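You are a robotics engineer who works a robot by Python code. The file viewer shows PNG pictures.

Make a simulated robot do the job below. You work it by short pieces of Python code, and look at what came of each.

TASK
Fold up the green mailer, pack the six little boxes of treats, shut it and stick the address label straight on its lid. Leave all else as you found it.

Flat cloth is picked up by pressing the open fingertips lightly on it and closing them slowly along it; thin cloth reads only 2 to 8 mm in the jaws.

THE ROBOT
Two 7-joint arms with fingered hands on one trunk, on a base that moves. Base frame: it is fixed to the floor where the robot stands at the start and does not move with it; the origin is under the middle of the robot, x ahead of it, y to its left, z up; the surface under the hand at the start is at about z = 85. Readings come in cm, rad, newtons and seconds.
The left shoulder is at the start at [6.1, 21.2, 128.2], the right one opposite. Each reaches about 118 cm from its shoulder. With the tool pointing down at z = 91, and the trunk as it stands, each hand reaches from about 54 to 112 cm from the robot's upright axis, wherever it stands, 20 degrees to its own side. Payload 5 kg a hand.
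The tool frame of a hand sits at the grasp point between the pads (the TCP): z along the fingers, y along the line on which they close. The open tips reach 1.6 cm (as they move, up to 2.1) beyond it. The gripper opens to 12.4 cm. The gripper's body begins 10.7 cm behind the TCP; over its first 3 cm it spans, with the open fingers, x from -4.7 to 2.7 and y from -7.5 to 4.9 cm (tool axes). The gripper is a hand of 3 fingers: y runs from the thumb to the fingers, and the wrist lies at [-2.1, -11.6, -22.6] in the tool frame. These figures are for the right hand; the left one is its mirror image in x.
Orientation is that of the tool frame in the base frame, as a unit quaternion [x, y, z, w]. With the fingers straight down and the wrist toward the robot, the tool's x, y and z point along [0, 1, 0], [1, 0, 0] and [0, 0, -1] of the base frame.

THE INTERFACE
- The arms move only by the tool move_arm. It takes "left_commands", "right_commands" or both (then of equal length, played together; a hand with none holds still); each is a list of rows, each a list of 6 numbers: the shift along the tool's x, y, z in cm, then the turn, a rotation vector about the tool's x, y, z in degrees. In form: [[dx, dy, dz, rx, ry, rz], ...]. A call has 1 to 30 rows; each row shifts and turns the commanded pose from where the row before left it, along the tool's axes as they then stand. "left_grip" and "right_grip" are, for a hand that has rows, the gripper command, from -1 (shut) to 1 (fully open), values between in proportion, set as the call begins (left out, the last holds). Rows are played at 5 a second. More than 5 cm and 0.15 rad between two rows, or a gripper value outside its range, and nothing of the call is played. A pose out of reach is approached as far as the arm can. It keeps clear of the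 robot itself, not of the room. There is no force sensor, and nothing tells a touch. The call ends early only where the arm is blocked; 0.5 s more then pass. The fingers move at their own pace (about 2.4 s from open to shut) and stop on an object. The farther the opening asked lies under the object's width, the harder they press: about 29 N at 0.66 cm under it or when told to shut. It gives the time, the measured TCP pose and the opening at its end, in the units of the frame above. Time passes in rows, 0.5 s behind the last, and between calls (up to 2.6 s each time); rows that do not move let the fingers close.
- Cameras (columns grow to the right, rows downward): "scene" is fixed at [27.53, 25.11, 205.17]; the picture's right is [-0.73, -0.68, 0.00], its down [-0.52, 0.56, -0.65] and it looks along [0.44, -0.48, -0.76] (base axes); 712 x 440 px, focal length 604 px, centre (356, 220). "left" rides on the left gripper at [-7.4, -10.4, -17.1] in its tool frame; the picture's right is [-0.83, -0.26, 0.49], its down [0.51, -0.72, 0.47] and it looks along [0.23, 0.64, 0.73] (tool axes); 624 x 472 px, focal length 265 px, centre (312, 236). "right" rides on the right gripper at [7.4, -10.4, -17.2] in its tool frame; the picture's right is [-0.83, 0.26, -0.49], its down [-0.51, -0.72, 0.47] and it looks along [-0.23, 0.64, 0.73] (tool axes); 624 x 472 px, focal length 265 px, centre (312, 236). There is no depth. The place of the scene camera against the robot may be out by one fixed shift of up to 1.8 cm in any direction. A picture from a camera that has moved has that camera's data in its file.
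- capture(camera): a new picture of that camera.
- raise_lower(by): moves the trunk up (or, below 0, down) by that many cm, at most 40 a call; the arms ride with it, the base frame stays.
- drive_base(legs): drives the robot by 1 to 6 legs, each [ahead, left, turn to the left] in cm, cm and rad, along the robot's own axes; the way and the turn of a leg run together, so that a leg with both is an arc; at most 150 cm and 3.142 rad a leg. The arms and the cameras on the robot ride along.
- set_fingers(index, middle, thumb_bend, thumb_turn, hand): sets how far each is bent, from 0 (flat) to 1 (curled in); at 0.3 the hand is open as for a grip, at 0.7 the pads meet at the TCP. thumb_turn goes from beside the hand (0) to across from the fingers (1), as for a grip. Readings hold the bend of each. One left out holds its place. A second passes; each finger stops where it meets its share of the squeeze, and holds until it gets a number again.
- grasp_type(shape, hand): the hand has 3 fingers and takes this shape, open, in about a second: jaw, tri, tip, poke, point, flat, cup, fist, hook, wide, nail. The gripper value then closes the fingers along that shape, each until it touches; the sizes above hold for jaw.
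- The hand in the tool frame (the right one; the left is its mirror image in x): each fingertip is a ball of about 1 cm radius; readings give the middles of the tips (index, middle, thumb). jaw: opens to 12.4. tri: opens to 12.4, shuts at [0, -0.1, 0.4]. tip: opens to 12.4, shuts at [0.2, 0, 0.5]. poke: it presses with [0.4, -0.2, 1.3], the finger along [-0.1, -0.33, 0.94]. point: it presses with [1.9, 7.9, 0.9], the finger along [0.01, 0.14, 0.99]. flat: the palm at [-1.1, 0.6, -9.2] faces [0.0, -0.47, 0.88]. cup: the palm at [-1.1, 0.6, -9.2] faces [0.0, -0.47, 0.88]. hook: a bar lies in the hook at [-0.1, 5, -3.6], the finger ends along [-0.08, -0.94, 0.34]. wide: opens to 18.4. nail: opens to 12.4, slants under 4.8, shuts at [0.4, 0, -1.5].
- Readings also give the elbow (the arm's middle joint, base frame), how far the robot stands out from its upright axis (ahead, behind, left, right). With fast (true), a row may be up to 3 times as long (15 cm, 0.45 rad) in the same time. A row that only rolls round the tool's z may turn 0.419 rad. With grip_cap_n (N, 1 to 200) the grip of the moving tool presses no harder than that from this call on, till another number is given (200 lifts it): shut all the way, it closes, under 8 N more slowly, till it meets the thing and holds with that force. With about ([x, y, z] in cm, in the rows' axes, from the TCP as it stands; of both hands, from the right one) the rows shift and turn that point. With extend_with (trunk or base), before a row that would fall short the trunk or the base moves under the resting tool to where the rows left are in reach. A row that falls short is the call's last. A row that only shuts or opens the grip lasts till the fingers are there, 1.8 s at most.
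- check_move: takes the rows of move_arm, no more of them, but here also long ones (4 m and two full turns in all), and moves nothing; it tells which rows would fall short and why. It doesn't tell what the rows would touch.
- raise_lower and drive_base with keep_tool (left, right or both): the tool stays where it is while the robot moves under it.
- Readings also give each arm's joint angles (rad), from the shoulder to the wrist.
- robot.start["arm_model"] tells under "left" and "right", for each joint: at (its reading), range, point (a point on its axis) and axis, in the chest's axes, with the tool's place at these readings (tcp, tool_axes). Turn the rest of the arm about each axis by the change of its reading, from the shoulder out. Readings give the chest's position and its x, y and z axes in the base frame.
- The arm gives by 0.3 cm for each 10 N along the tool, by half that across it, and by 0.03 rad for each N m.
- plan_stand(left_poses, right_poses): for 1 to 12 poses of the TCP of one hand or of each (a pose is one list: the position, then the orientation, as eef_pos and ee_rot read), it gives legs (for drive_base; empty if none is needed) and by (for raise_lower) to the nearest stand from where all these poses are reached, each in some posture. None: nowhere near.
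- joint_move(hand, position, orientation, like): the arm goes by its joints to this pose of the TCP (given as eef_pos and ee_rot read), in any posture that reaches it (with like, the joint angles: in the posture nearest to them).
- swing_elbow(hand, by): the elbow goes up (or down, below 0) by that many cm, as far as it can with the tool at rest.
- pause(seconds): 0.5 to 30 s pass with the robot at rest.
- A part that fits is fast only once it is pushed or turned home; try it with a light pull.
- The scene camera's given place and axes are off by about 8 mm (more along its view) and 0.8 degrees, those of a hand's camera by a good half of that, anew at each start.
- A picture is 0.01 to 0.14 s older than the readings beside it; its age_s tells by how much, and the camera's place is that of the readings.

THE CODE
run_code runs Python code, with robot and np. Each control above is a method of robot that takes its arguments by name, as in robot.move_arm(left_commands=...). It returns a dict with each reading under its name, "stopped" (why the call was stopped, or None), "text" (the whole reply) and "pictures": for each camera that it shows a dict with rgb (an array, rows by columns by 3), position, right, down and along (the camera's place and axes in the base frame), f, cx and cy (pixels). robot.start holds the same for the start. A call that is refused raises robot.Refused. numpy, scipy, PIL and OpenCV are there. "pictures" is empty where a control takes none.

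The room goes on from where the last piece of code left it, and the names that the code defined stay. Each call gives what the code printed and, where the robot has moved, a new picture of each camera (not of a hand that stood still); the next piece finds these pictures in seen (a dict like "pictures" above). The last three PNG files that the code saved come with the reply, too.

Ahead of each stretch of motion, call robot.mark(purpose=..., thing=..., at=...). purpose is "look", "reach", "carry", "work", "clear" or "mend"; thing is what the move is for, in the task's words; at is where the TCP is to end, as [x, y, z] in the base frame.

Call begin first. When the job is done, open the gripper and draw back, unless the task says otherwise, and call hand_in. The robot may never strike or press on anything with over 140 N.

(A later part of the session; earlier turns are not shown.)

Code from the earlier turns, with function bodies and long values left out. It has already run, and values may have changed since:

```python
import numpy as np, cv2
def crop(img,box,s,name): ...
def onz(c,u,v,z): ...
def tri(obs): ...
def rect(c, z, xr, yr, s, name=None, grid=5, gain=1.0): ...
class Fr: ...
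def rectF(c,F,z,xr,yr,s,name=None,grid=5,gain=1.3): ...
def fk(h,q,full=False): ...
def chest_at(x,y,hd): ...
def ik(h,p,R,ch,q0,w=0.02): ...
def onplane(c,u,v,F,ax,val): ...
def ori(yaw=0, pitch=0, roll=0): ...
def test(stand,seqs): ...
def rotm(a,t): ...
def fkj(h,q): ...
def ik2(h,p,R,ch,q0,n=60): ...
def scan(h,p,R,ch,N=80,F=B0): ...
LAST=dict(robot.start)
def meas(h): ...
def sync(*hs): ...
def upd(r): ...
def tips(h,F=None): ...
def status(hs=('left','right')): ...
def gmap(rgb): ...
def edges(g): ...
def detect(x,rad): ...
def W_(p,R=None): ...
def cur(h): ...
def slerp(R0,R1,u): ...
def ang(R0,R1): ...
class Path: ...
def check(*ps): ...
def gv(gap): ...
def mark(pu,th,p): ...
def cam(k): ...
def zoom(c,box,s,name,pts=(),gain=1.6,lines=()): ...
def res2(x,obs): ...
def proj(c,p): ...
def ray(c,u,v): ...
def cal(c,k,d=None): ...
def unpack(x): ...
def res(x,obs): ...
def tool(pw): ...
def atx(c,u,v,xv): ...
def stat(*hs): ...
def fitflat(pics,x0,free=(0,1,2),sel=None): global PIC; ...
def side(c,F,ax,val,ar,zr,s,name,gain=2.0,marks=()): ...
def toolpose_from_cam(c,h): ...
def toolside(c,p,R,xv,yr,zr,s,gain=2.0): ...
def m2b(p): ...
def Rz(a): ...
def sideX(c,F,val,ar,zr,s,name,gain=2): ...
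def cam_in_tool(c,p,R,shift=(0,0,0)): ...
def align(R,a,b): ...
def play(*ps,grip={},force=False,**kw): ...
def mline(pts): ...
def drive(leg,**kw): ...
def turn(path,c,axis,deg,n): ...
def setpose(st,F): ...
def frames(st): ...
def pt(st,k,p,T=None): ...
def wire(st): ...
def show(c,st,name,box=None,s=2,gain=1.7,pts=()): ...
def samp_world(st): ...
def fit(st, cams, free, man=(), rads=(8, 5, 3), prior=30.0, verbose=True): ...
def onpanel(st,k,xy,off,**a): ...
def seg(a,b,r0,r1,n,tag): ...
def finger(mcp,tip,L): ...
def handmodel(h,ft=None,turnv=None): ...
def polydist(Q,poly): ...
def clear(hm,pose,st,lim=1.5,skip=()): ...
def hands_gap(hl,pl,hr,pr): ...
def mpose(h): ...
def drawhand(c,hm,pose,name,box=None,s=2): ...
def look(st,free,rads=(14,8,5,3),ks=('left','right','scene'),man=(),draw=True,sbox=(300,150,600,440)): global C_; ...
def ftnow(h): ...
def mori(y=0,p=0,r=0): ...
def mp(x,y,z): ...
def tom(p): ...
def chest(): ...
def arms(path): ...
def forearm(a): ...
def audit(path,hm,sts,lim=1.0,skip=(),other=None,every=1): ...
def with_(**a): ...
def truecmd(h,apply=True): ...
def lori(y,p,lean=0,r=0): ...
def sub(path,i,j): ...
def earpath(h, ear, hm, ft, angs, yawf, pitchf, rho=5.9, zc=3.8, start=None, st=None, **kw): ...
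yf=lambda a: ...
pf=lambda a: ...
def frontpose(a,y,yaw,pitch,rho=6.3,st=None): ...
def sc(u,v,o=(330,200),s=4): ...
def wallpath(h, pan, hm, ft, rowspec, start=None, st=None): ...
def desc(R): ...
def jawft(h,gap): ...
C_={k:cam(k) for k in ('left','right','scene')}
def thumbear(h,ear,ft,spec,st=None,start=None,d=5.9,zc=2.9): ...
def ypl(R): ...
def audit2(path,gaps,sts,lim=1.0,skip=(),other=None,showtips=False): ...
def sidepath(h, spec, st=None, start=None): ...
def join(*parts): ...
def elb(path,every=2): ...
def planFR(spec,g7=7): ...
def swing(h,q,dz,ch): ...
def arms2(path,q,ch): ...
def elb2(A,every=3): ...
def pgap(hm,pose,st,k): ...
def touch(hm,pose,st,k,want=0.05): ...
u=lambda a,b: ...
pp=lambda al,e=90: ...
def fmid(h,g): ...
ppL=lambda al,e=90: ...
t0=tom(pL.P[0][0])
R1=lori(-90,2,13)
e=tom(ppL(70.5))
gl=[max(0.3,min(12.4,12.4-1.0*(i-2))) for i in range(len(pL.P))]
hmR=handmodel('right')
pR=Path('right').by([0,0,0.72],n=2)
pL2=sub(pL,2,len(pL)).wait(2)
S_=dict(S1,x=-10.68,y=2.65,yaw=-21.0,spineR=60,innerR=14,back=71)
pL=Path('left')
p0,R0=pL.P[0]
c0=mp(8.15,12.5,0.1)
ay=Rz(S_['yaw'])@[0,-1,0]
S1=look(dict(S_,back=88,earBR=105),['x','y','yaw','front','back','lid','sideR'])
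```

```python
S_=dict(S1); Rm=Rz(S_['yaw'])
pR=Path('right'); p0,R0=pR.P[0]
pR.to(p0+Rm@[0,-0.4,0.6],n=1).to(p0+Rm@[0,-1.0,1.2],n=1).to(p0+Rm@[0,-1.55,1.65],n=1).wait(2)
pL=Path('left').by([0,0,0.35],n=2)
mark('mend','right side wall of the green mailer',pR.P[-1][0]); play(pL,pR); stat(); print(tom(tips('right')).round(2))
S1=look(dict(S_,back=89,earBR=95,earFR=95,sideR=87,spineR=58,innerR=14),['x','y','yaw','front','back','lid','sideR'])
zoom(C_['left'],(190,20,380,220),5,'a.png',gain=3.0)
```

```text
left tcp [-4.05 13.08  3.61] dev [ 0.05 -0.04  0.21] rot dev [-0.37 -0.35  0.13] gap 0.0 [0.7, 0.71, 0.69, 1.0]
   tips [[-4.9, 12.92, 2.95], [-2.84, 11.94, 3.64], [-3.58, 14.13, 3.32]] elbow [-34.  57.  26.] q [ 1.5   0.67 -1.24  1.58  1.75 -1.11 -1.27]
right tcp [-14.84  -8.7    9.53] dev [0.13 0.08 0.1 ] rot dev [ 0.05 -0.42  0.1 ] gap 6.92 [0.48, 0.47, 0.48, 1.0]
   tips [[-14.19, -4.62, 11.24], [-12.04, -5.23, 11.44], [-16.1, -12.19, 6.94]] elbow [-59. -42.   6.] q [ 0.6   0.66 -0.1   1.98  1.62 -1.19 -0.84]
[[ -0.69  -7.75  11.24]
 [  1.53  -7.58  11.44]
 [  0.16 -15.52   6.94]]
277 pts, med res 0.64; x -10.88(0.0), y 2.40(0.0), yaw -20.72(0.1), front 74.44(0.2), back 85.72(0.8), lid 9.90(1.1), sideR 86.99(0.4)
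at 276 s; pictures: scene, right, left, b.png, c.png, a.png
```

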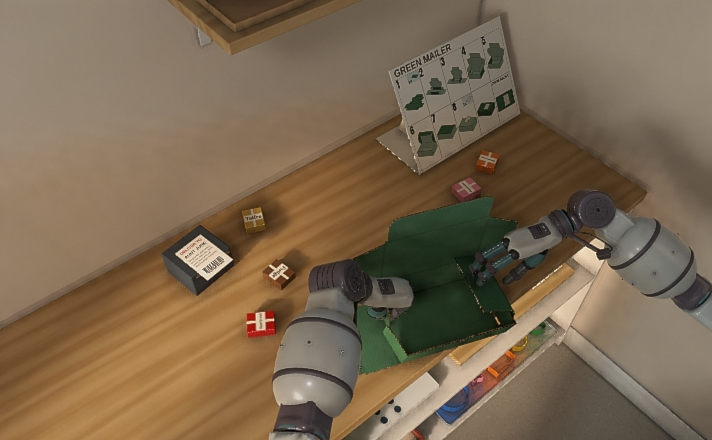

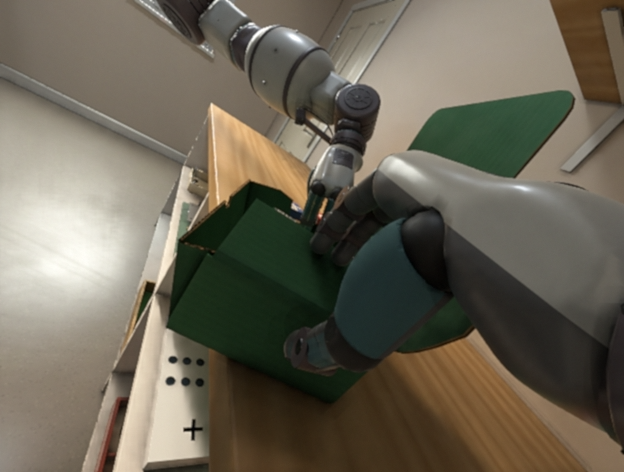

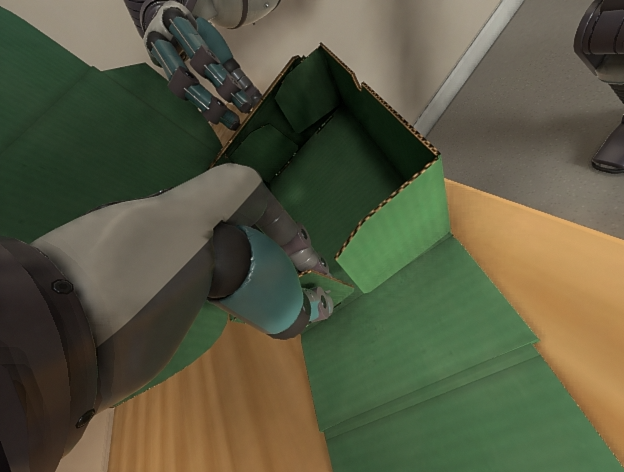

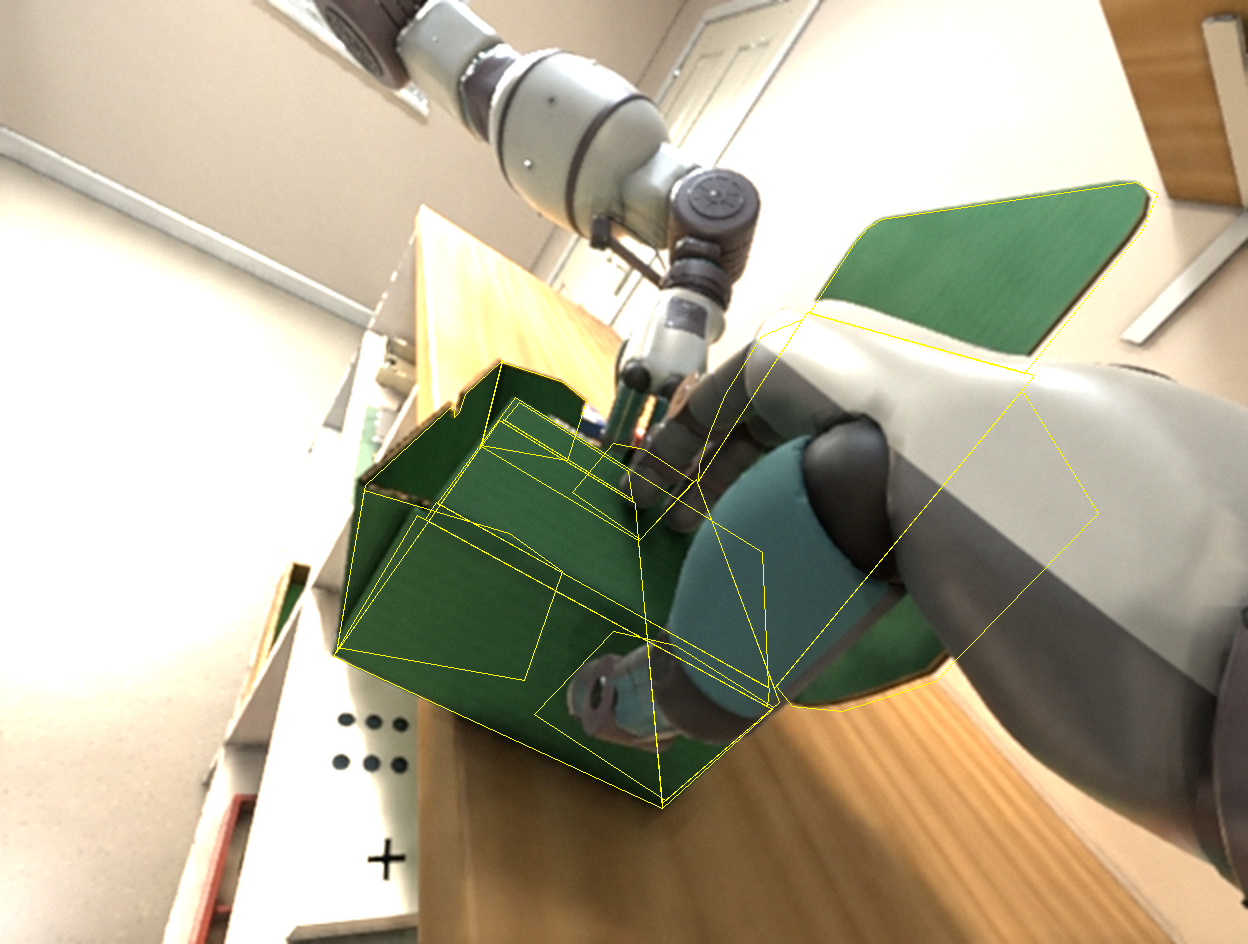

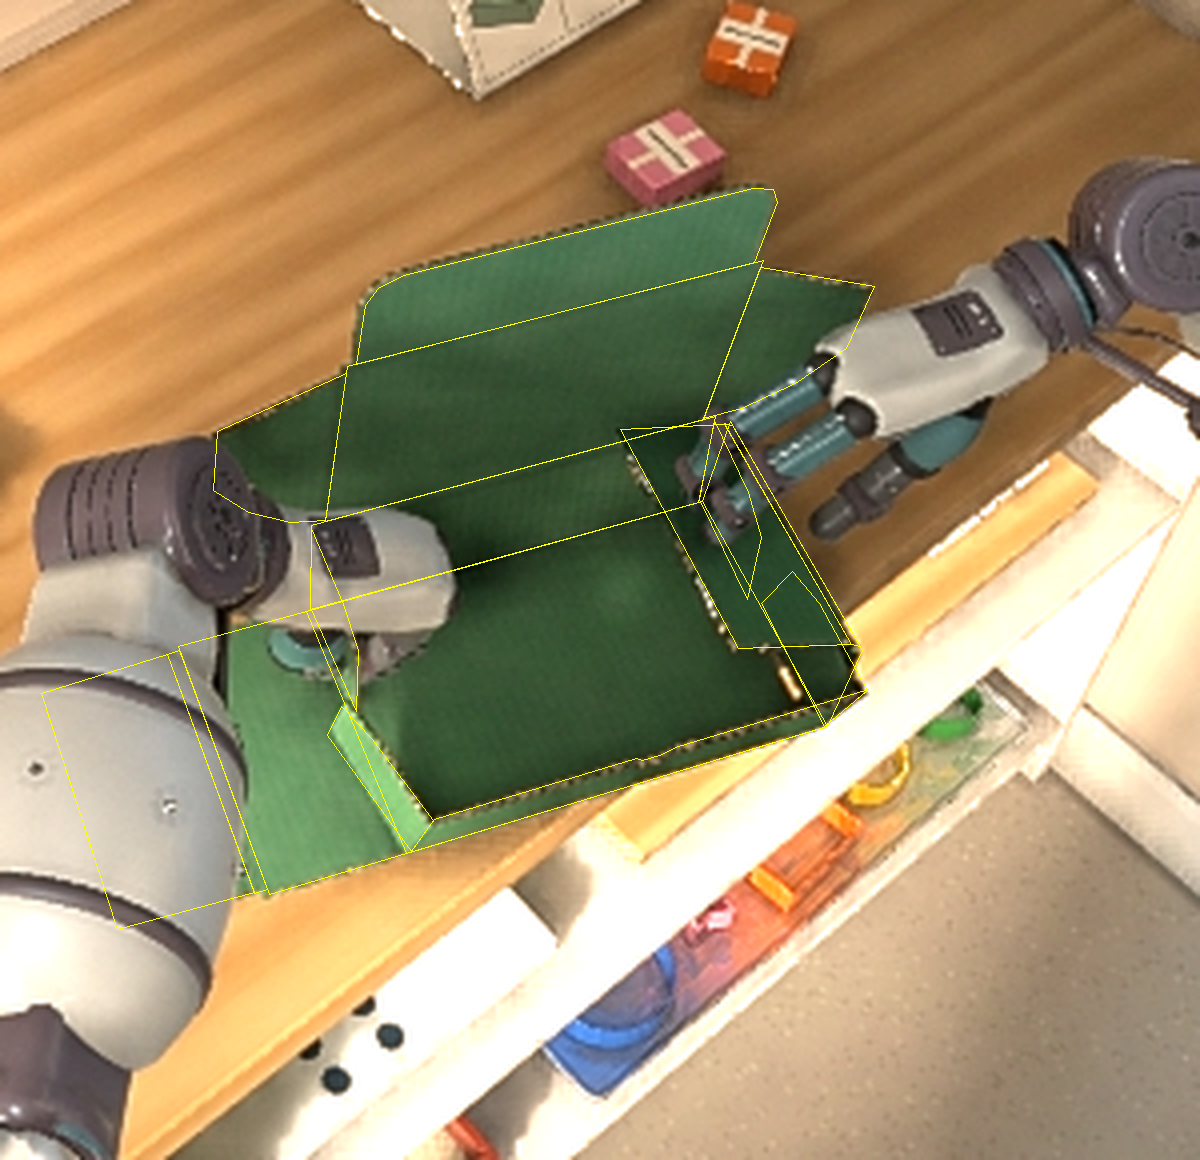

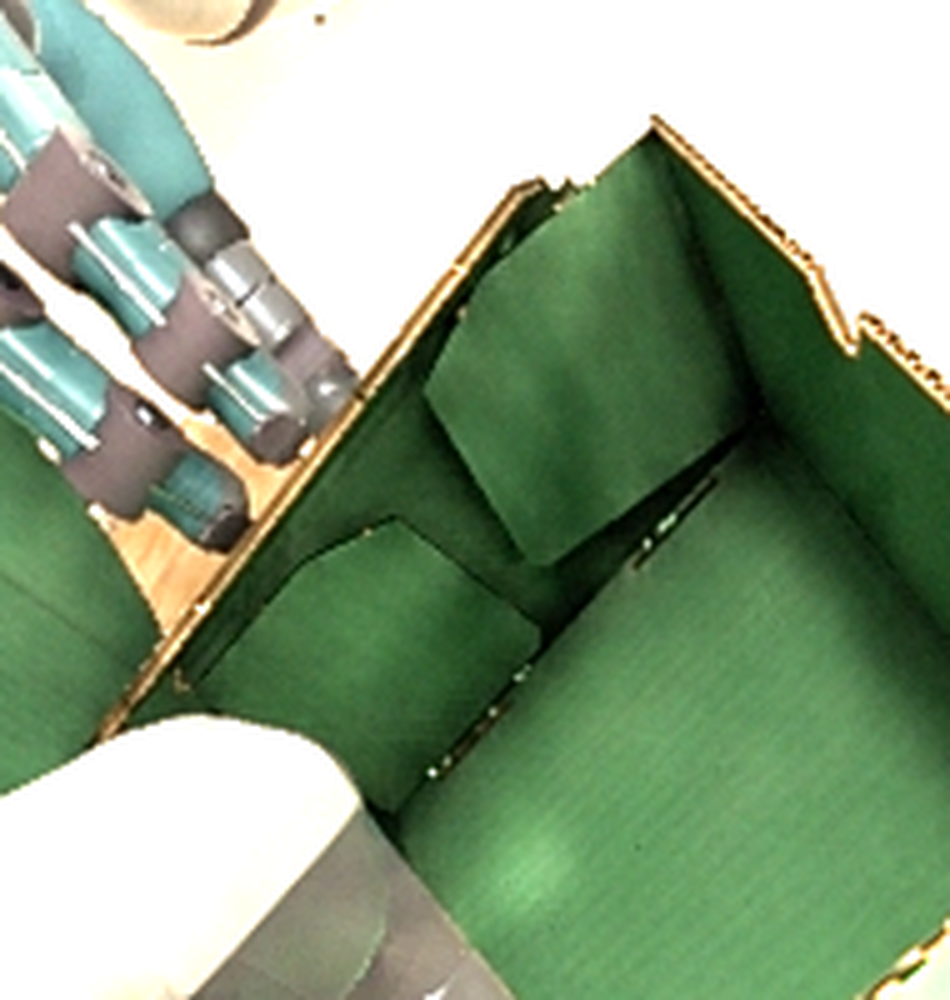

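```python
S_=dict(S1,x=-10.87,y=2.4,yaw=-20.65); print(ypl(cur('right')[1]), tom(cur('right')[0]+cur('right')[1]@fmid('right',7)).round(2))
pR=Path('right'); gaps=[7]
for (uu,zz),pi,g in [((7.45,10.55),30.5,6.6),((7.3,9.8),30,6.1),((7.35,9.0),29.5,5.7),((7.5,8.25),28,5.4),((7.8,7.45),26,5.3)]:
    pR.to(mp(0.4,-uu,zz),mori(90,pi),about=fmid('right',g),n=1); gaps.append(g)
for (p,R),g in zip(pR.P,gaps): print(tom(jawft('right',g)@R.T+p).round(2).tolist())
mark('work','right inner wall of the green mailer',pR.P[-1][0]); play(pR,grip={'right':gv(5.3)}); stat(); print(tom(tips('right')).round(2))
S1=look(dict(S_,sideR=87,spineR=60,innerR=55),['x','y','yaw','front','back','lid','sideR'])
show(C_['left'],S1,'a.png',(190,20,380,220),5,gain=3.0)
```

```text
(np.float64(90.8), np.float64(30.5), np.float64(0.0)) [ 0.4  -7.82 11.31]
[[-0.83, -7.88, 11.32], [1.63, -7.77, 11.3], [0.11, -15.65, 6.86]]
[[-0.83, -7.49, 10.56], [1.63, -7.41, 10.54], [0.01, -14.93, 6.3]]
[[-0.82, -7.33, 9.81], [1.62, -7.27, 9.79], [0.0, -14.39, 5.86]]
[[-0.82, -7.38, 9.01], [1.62, -7.32, 8.99], [0.0, -14.13, 5.32]]
[[-0.82, -7.53, 8.26], [1.62, -7.47, 8.24], [0.0, -14.11, 4.88]]
[[-0.82, -7.83, 7.46], [1.62, -7.77, 7.44], [0.0, -14.44, 4.36]]
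left tcp [-3.97 13.03  3.68] dev [ 0.13 -0.09  0.28] rot dev [-0.39 -0.46  0.13] gap 0.0 [0.7, 0.71, 0.69, 1.0]
   tips [[-4.82, 12.87, 3.02], [-2.65, 12.1, 3.81], [-3.44, 13.95, 3.36]] elbow [-34.  57.  26.] q [ 1.5   0.67 -1.24  1.58  1.75 -1.11 -1.28]
right tcp [-14.66  -8.17   7.79] dev [ 0.15 -0.01  1.51] rot dev [ 2.7  -1.43  0.26] gap 6.23 [0.49, 0.47, 0.52, 1.0]
   tips [[-14.03, -4.23, 9.4], [-11.68, -4.7, 9.6], [-15.68, -11.13, 5.74]] elbow [-59. -42.   6.] q [ 0.6   0.66 -0.13  1.97  1.58 -1.17 -0.84]
[[ -0.62  -7.32   9.4 ]
 [  1.75  -6.93   9.6 ]
 [  0.27 -14.36   5.74]]
299 pts, med res 0.78; x -10.89(0.0), y 2.40(0.0), yaw -20.73(0.1), front 77.03(0.2), back 85.49(0.6), lid 10.27(0.9), sideR 88.43(0.5)
at 278 s; pictures: scene, right, b.png, c.png, a.png
```

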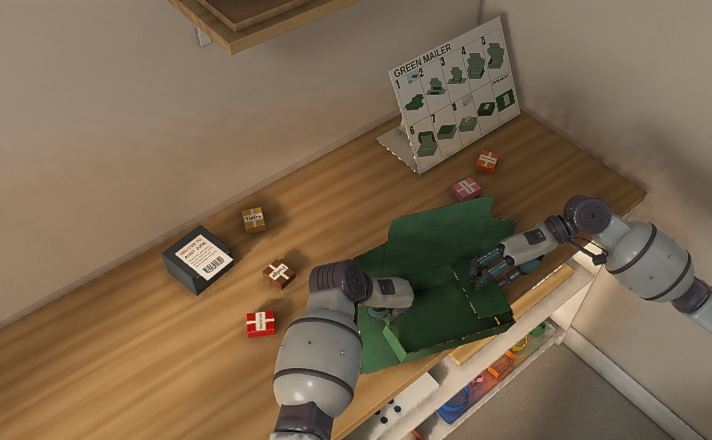

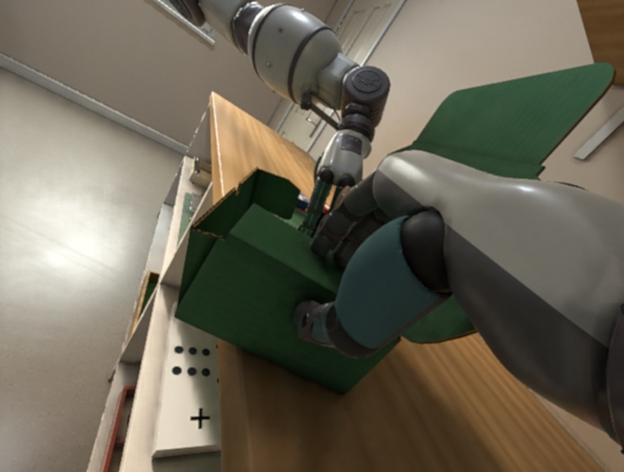

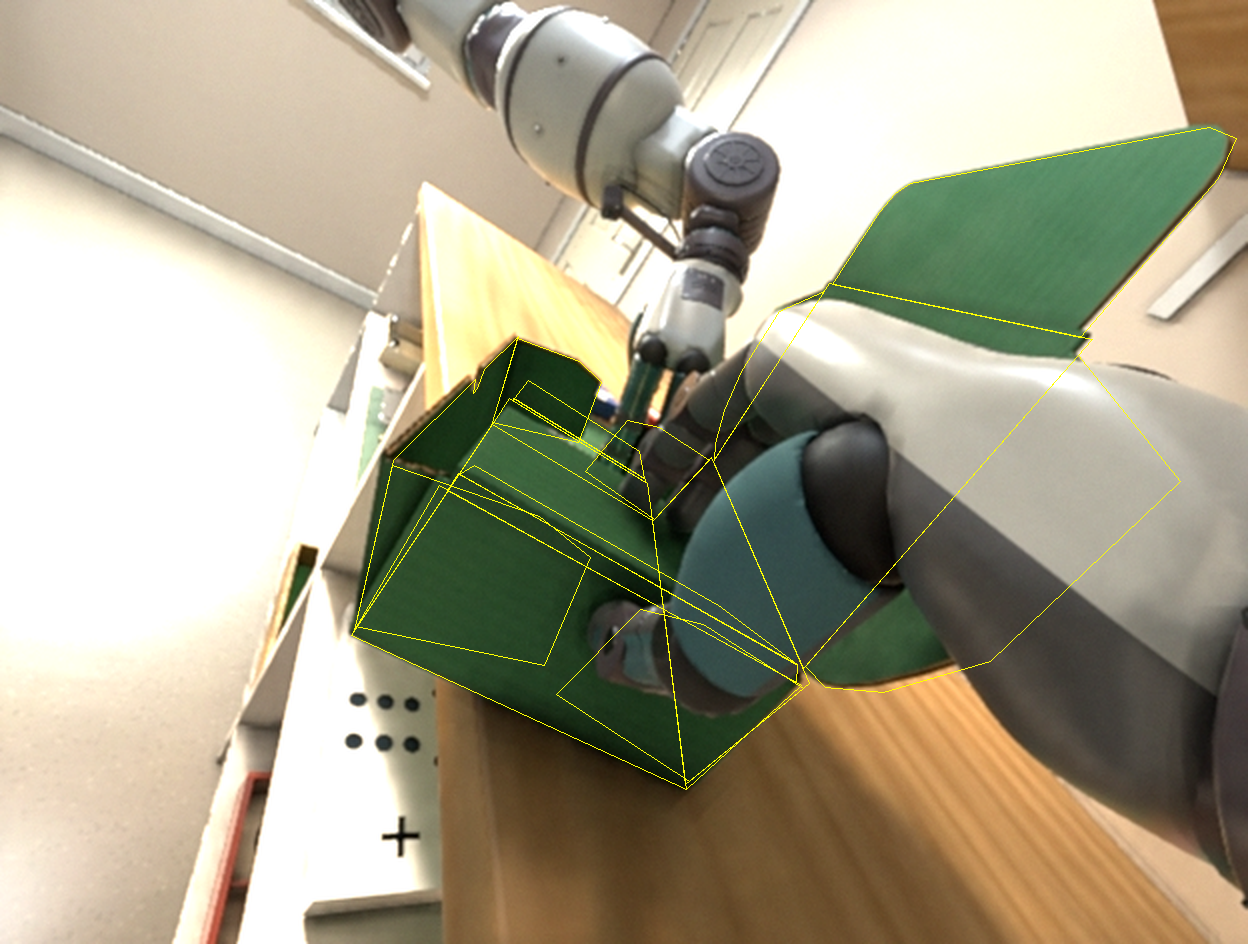

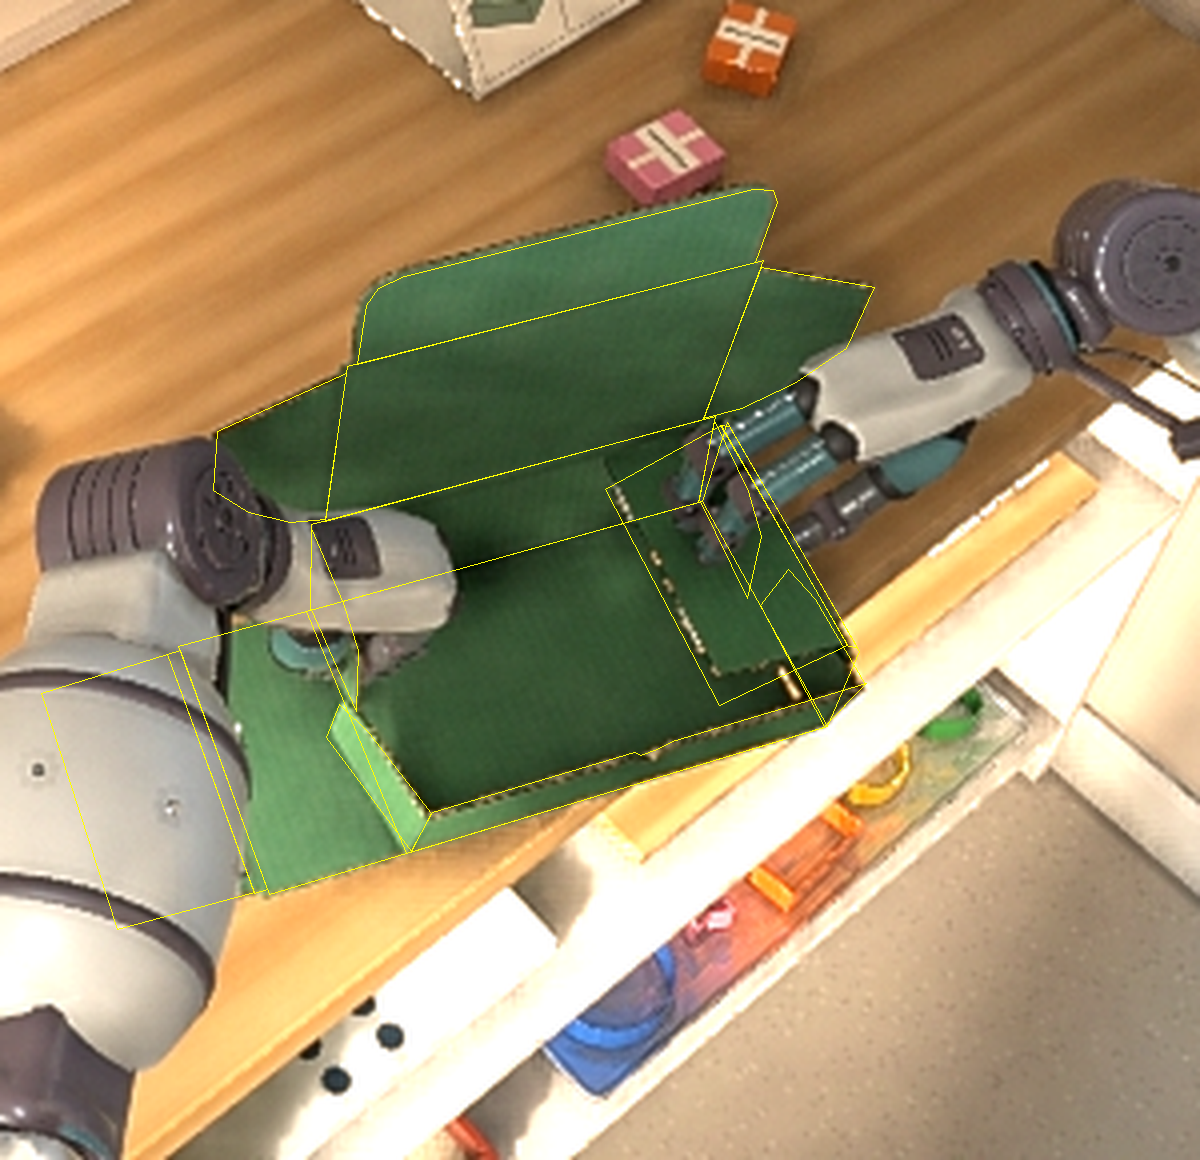

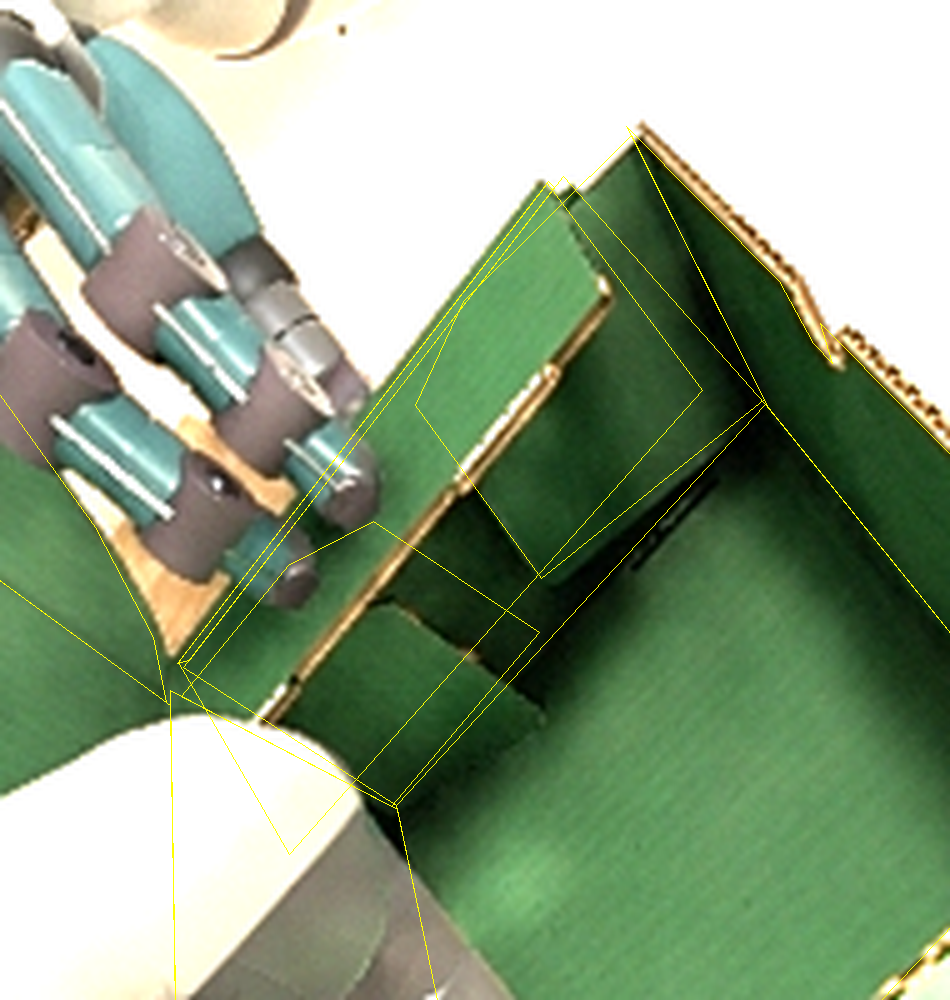

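```python
upd(robot.pause(seconds=1.0)); stat(); print(tom(tips('right')).round(2))
S1=look(dict(S1,spineR=46,innerR=46,earBR=115,earFR=98),['x','y','yaw','front','back','lid','sideR'])
show(C_['left'],S1,'a.png',(190,20,380,220),5,gain=3.0)
zoom(C_['right'],(170,190,290,290),9,'b.png',gain=3.5)
```

```text
left tcp [-3.96 13.05  3.68] dev [ 0.13 -0.07  0.28] rot dev [-0.37 -0.35  0.13] gap 0.0 [0.7, 0.71, 0.69, 1.0]
   tips [[-4.82, 12.89, 3.02], [-2.65, 12.12, 3.81], [-3.43, 13.97, 3.36]] elbow [-34.  57.  26.] q [ 1.5   0.67 -1.24  1.58  1.75 -1.11 -1.28]
right tcp [-14.65  -8.12   7.81] dev [0.16 0.03 1.53] rot dev [ 2.84 -1.19  0.2 ] gap 5.55 [0.49, 0.47, 0.58, 1.0]
   tips [[-14.09, -4.24, 9.36], [-11.72, -4.8, 9.53], [-15.51, -10.32, 6.12]] elbow [-59. -41.   6.] q [ 0.6   0.66 -0.13  1.97  1.58 -1.17 -0.84]
[[ -0.68  -7.35   9.36]
 [  1.74  -7.04   9.53]
 [  0.14 -13.54   6.12]]
294 pts, med res 0.65; x -10.87(0.0), y 2.39(0.0), yaw -20.65(0.1), front 76.94(0.2), back 85.66(0.6), lid 10.11(0.8), sideR 89.95(0.4)
at 279 s; pictures: scene, c.png, a.png, b.png
```

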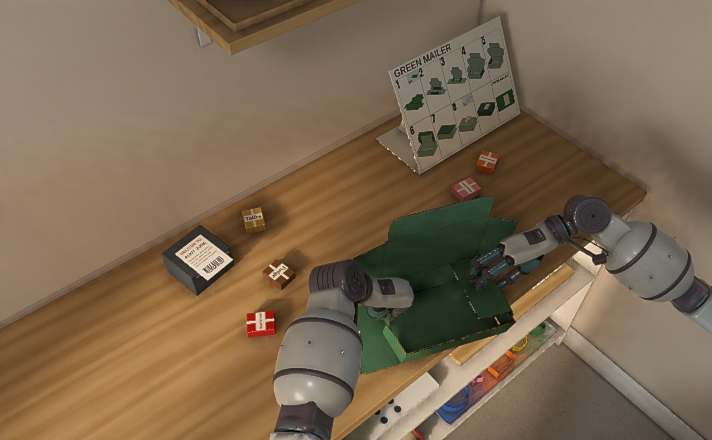

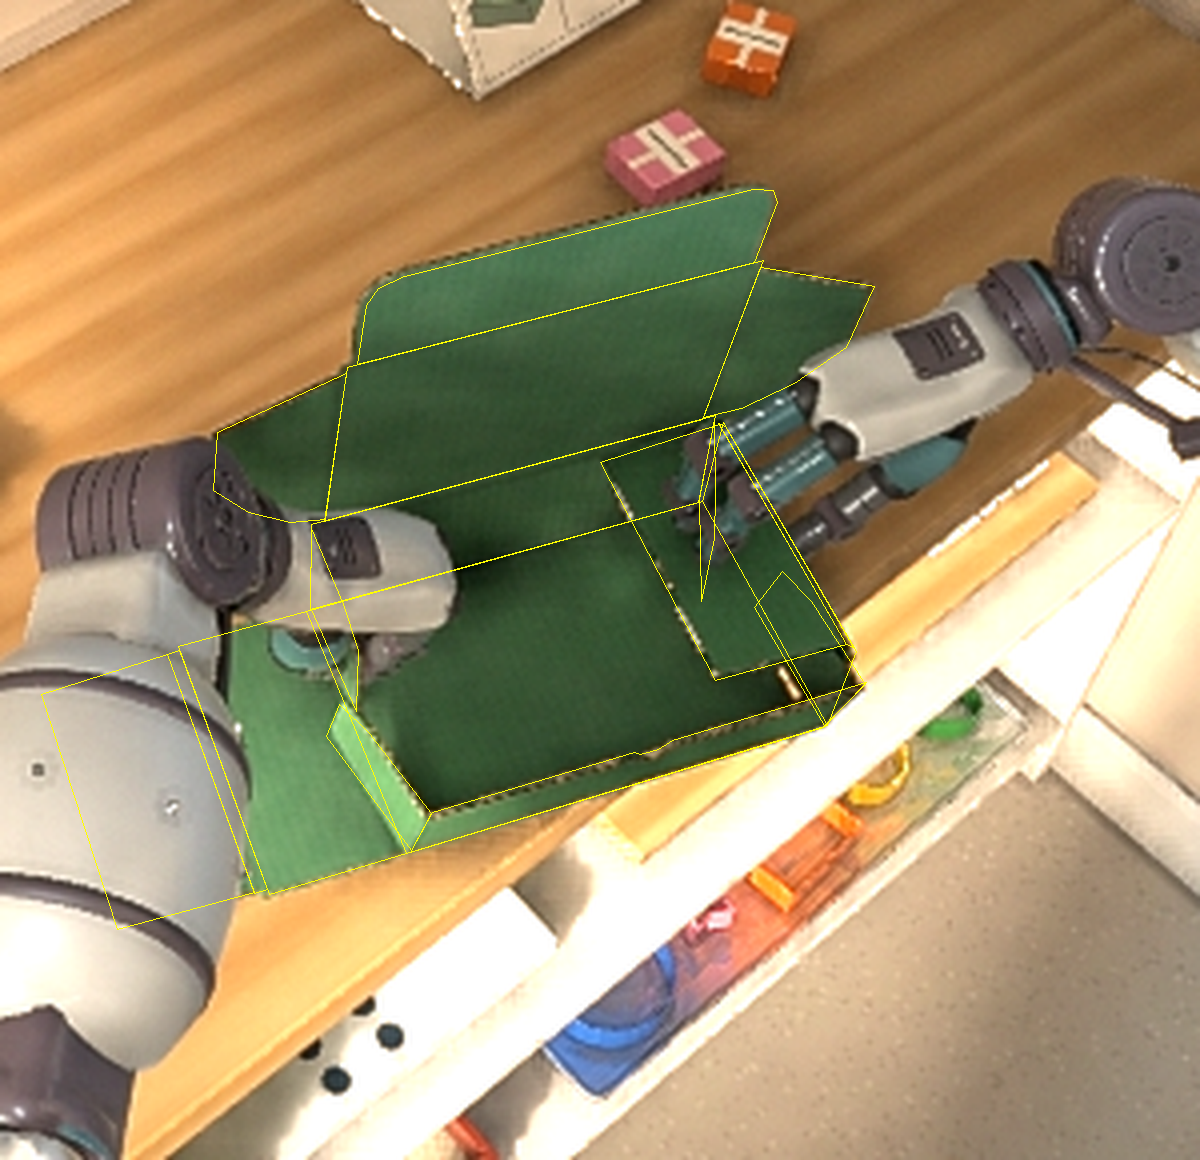

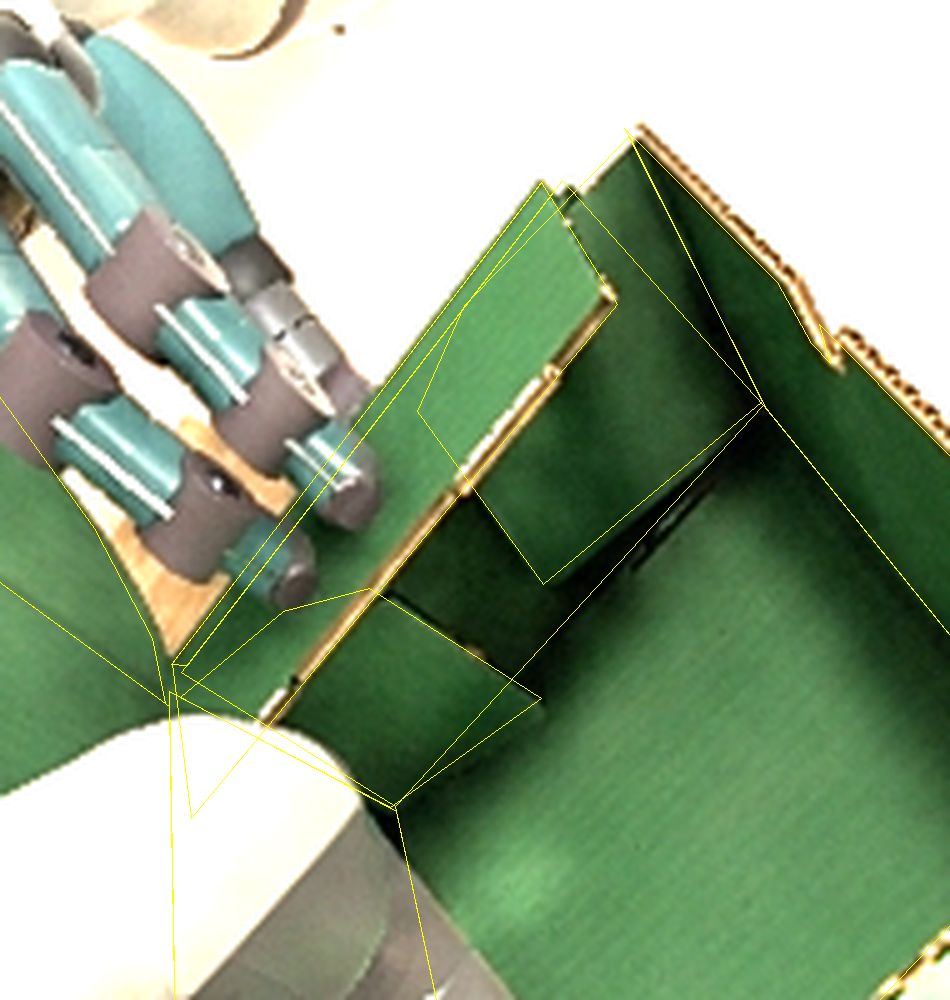

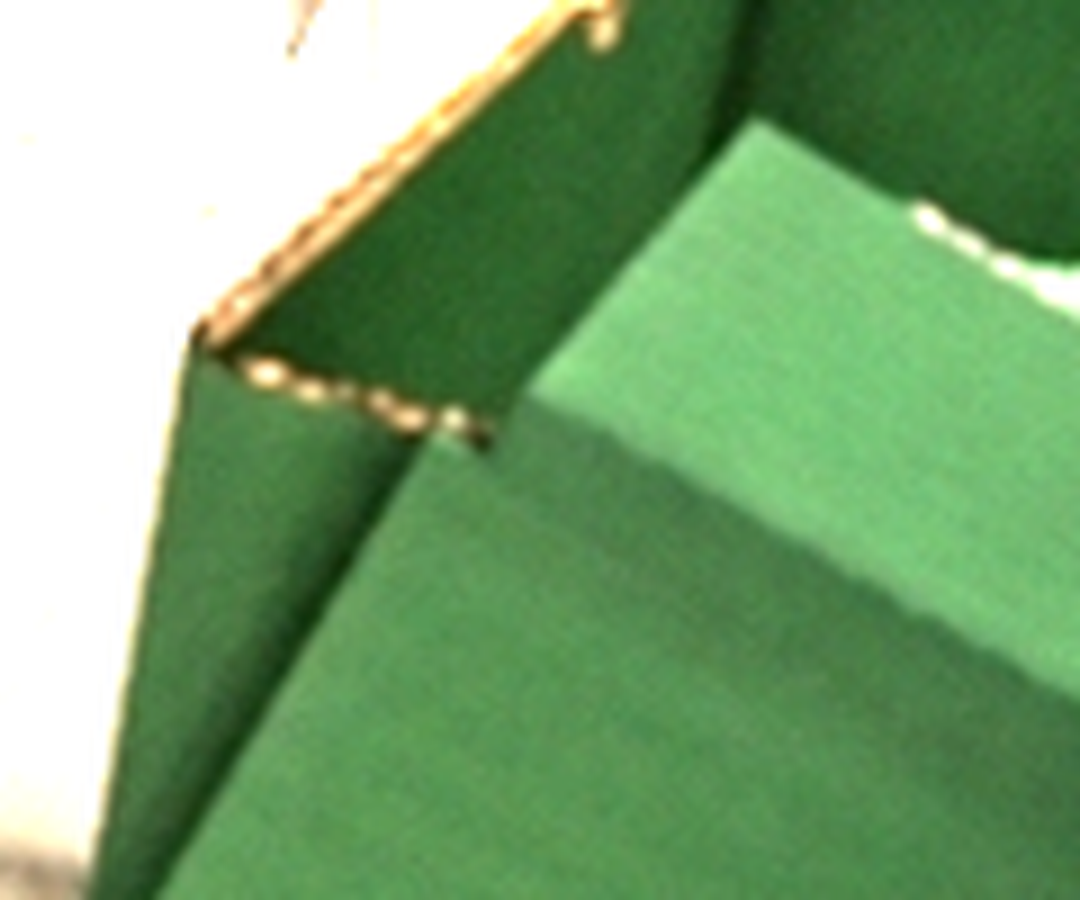

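```python
S_=dict(S1,x=-10.87,y=2.4,yaw=-20.68,earBL=90,earFL=73); Rm=Rz(S_['yaw'])
def rstate(ph,psi,**k):
    th=psi+90-ph; return dict(S_,sideR=ph,spineR=th/2,innerR=th/2,**k)
def onpanel(s,X,rho,off=1.15): return pt(s,'innerR',(X,-(21.35+rho),-off))
def oriflat(yw,pi,s,f,extra=0.0):
    # roll about y so that index and middle lie equally far from the inner panel
    n=-frames(s)['innerR'][0][:,2]
    rs=np.linspace(-40,40,321); d=[abs((f[0]-f[1])@mori(yw,pi,r).T@n-extra) for r in rs]; return mori(yw,pi,rs[int(np.argmin(d))]),rs[int(np.argmin(d))]
pR=Path('right'); gaps=[5.5]; sts=[S_]
rows=[(88,86,1.7,5.3,90,27,6.0),(87,78,1.6,5.35,87,26,6.6),(87,76,1.3,5.3,81,24,7.2),(87,76,0.8,5.2,74,22,7.8),(87,76,0.2,5.1,67,20,8.4),(87,76,-0.4,5.0,60,18,8.9),(87,76,-1.0,4.9,53,16.5,9),(87,76,-1.5,4.8,46,15.5,9),(87,76,-1.8,4.7,39,15.5,9),(87,76,-1.9,4.7,32.5,17.5,9),(87,76,-1.8,4.7,27,20.5,9),(87,76,-1.4,4.7,23.5,23,9)]
for ph,psi,X,rho,yw,pi,g in rows:
    s=rstate(ph,psi,earBR=92,earFR=92); f=jawft('right',g); R,r=oriflat(yw,pi,s,f,0.1); pR.to(onpanel(s,X,rho),R,about=f[1],n=1); gaps.append(g); sts.append(s)
hmL=handmodel('left'); pLm=Path('left',mpose('left'))
audit2(pR,gaps,sts,1.0,other=(hmL,pLm),showtips=True); elb2(arms(pR))
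```

```text
0  el [-59. -42.   7.] m0.54     innerR/index3 -0.9 innerR/middle3 -0.8 innerR/indexT -0.3 innerR/middleT -0.2 innerR/index2 0.2 innerR/middle2 0.3 sideR/thumbT 0.6 earBR/middleT 0.7 [[-0.8, -7.7, 7.5], [1.6, -7.7, 7.5], [0.0, -14.5, 4.3]]
1  el [-58. -42.   7.] m0.55     innerR/middleT 0.1 innerR/indexT 0.2 sideR/thumbT 0.5 spineR/thumbT 0.9 [[-0.7, -7.4, 10.1], [1.7, -7.3, 10.0], [0.1, -14.6, 6.6]]
2  el [-59. -43.   7.] m0.50     innerR/middleT 0.1 innerR/indexT 0.2 [[-0.9, -7.7, 10.9], [1.6, -7.7, 10.8], [-0.4, -15.5, 7.2]]
3  el [-60. -43.   8.] m0.44     innerR/middleT 0.1 innerR/indexT 0.2 [[-1.1, -7.6, 11.1], [1.3, -7.9, 10.9], [-1.6, -16.0, 7.4]]
4  el [-61. -44.   8.] m0.36     innerR/middleT 0.1 innerR/indexT 0.2 [[-1.6, -7.4, 11.1], [0.8, -7.9, 10.9], [-3.3, -16.4, 7.5]]
5  el [-62. -44.   7.] m0.29     innerR/middleT 0.1 innerR/indexT 0.2 [[-2.1, -7.3, 11.2], [0.2, -8.0, 10.9], [-5.1, -16.5, 7.7]]
6  el [-63. -43.   7.] m0.22     innerR/middleT 0.1 innerR/indexT 0.2 [[-2.6, -7.1, 11.2], [-0.4, -8.1, 10.9], [-7.0, -16.4, 7.9]]
7  el [-64. -42.   6.] m0.17     innerR/middleT 0.1 innerR/indexT 0.2 [[-3.1, -6.9, 11.3], [-1.0, -8.2, 10.8], [-8.7, -15.8, 8.1]]
8  el [-64. -40.   4.] m0.12     innerR/middleT 0.1 innerR/indexT 0.2 [[-3.4, -6.8, 11.3], [-1.5, -8.3, 10.8], [-10.1, -15.0, 8.3]]
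9  el [-65. -38.   3.] m0.07     innerR/middleT 0.1 innerR/indexT 0.2 front/thumbT 0.9 [[-3.5, -6.7, 11.3], [-1.8, -8.4, 10.8], [-11.1, -14.0, 8.4]]
10  el [-67. -36.   1.] m0.04     innerR/middleT 0.1 innerR/indexT 0.2 earFR/thumbT 0.8 front/thumbT 0.8 [[-3.4, -6.6, 11.4], [-1.9, -8.4, 10.8], [-11.7, -12.9, 8.0]]
11  el [-69. -33.  -0.] m0.02     innerR/middleT 0.1 innerR/indexT 0.2 front/thumbT 0.8 earFR/thumbT 1.0 [[-3.2, -6.4, 11.4], [-1.8, -8.4, 10.8], [-11.9, -11.8, 7.5]]
12  el [-70. -31.  -1.] m0.02     innerR/middleT 0.1 innerR/indexT 0.2 front/thumbT 0.6 [[-2.7, -6.4, 11.4], [-1.4, -8.4, 10.8], [-11.5, -11.2, 7.0]]
0:(-59,-42,7) 3:(-60,-43,8) 6:(-63,-43,7) 9:(-65,-38,3) 12:(-70,-31,-1)
   min elbow Y -43.7 min margin 0.02 err 0.0001
at 279 s; pictures: none, as the robot has not moved
```

```python
mark('mend','right inner wall of the green mailer',pR.P[2][0]); play(sub(pR,0,2),grip={'right':gv(6.6)})
print(LAST['trunk travel left (down, up)'])
upd(robot.raise_lower(by=6,keep_tool='both')); stat(); print(LAST['chest position'],LAST['chest axes'],LAST['trunk travel left (down, up)'])
truecmd('left'); truecmd('right'); print(tom(tips('right')).round(2))
S1=look(rstate(87,76,earBR=92,earFR=92),['x','y','yaw','front','back','lid','sideR'])
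show(C_['left'],S1,'a.png',(190,20,380,220),5,gain=3.0)
```

```text
[-47.2, 9.1]
left tcp [-4.03 12.95  3.5 ] dev [ 0.07 -0.17  0.1 ] rot dev [-0.37 -0.35  0.13] gap 0.0 [0.7, 0.71, 0.69, 1.0]
   tips [[-4.88, 12.79, 2.84], [-2.78, 11.97, 3.47], [-3.55, 13.98, 3.16]] elbow [-36.  54.  31.] q [ 1.33  0.6  -1.31  1.42  1.79 -1.05 -1.41]
right tcp [-15.08  -8.43   9.28] dev [ 0.1   0.08 -0.09] rot dev [-0.01 -0.11  0.15] gap 6.45 [0.49, 0.49, 0.5, 1.0]
   tips [[-14.19, -4.47, 10.73], [-12.11, -5.43, 10.51], [-16.57, -11.94, 7.06]] elbow [-61. -41.  12.] q [ 0.46  0.64 -0.18  1.88  1.52 -1.15 -0.85]
[0.06, -27.13, 135.02] [[0.9589, -0.1369, -0.2486], [0.1413, 0.99, -0.0001], [0.2462, -0.035, 0.9686]] [-53.2, 3.1]
left cmd offset [-0.03 -0.08  0.1 ] spread [0.03 0.06 0.05]
right cmd offset [0.1  0.02 0.14] spread [0.01 0.03 0.06]
[[ -0.68  -7.6   10.73]
 [  1.61  -7.77  10.51]
 [ -0.27 -15.42   7.06]]
277 pts, med res 0.45; x -10.83(0.0), y 2.34(0.0), yaw -21.06(0.1), front 78.40(0.2), back 87.29(0.5), lid 9.77(0.6), sideR 87.02(0.5)
at 282 s; pictures: scene, right, b.png, c.png, a.png
```

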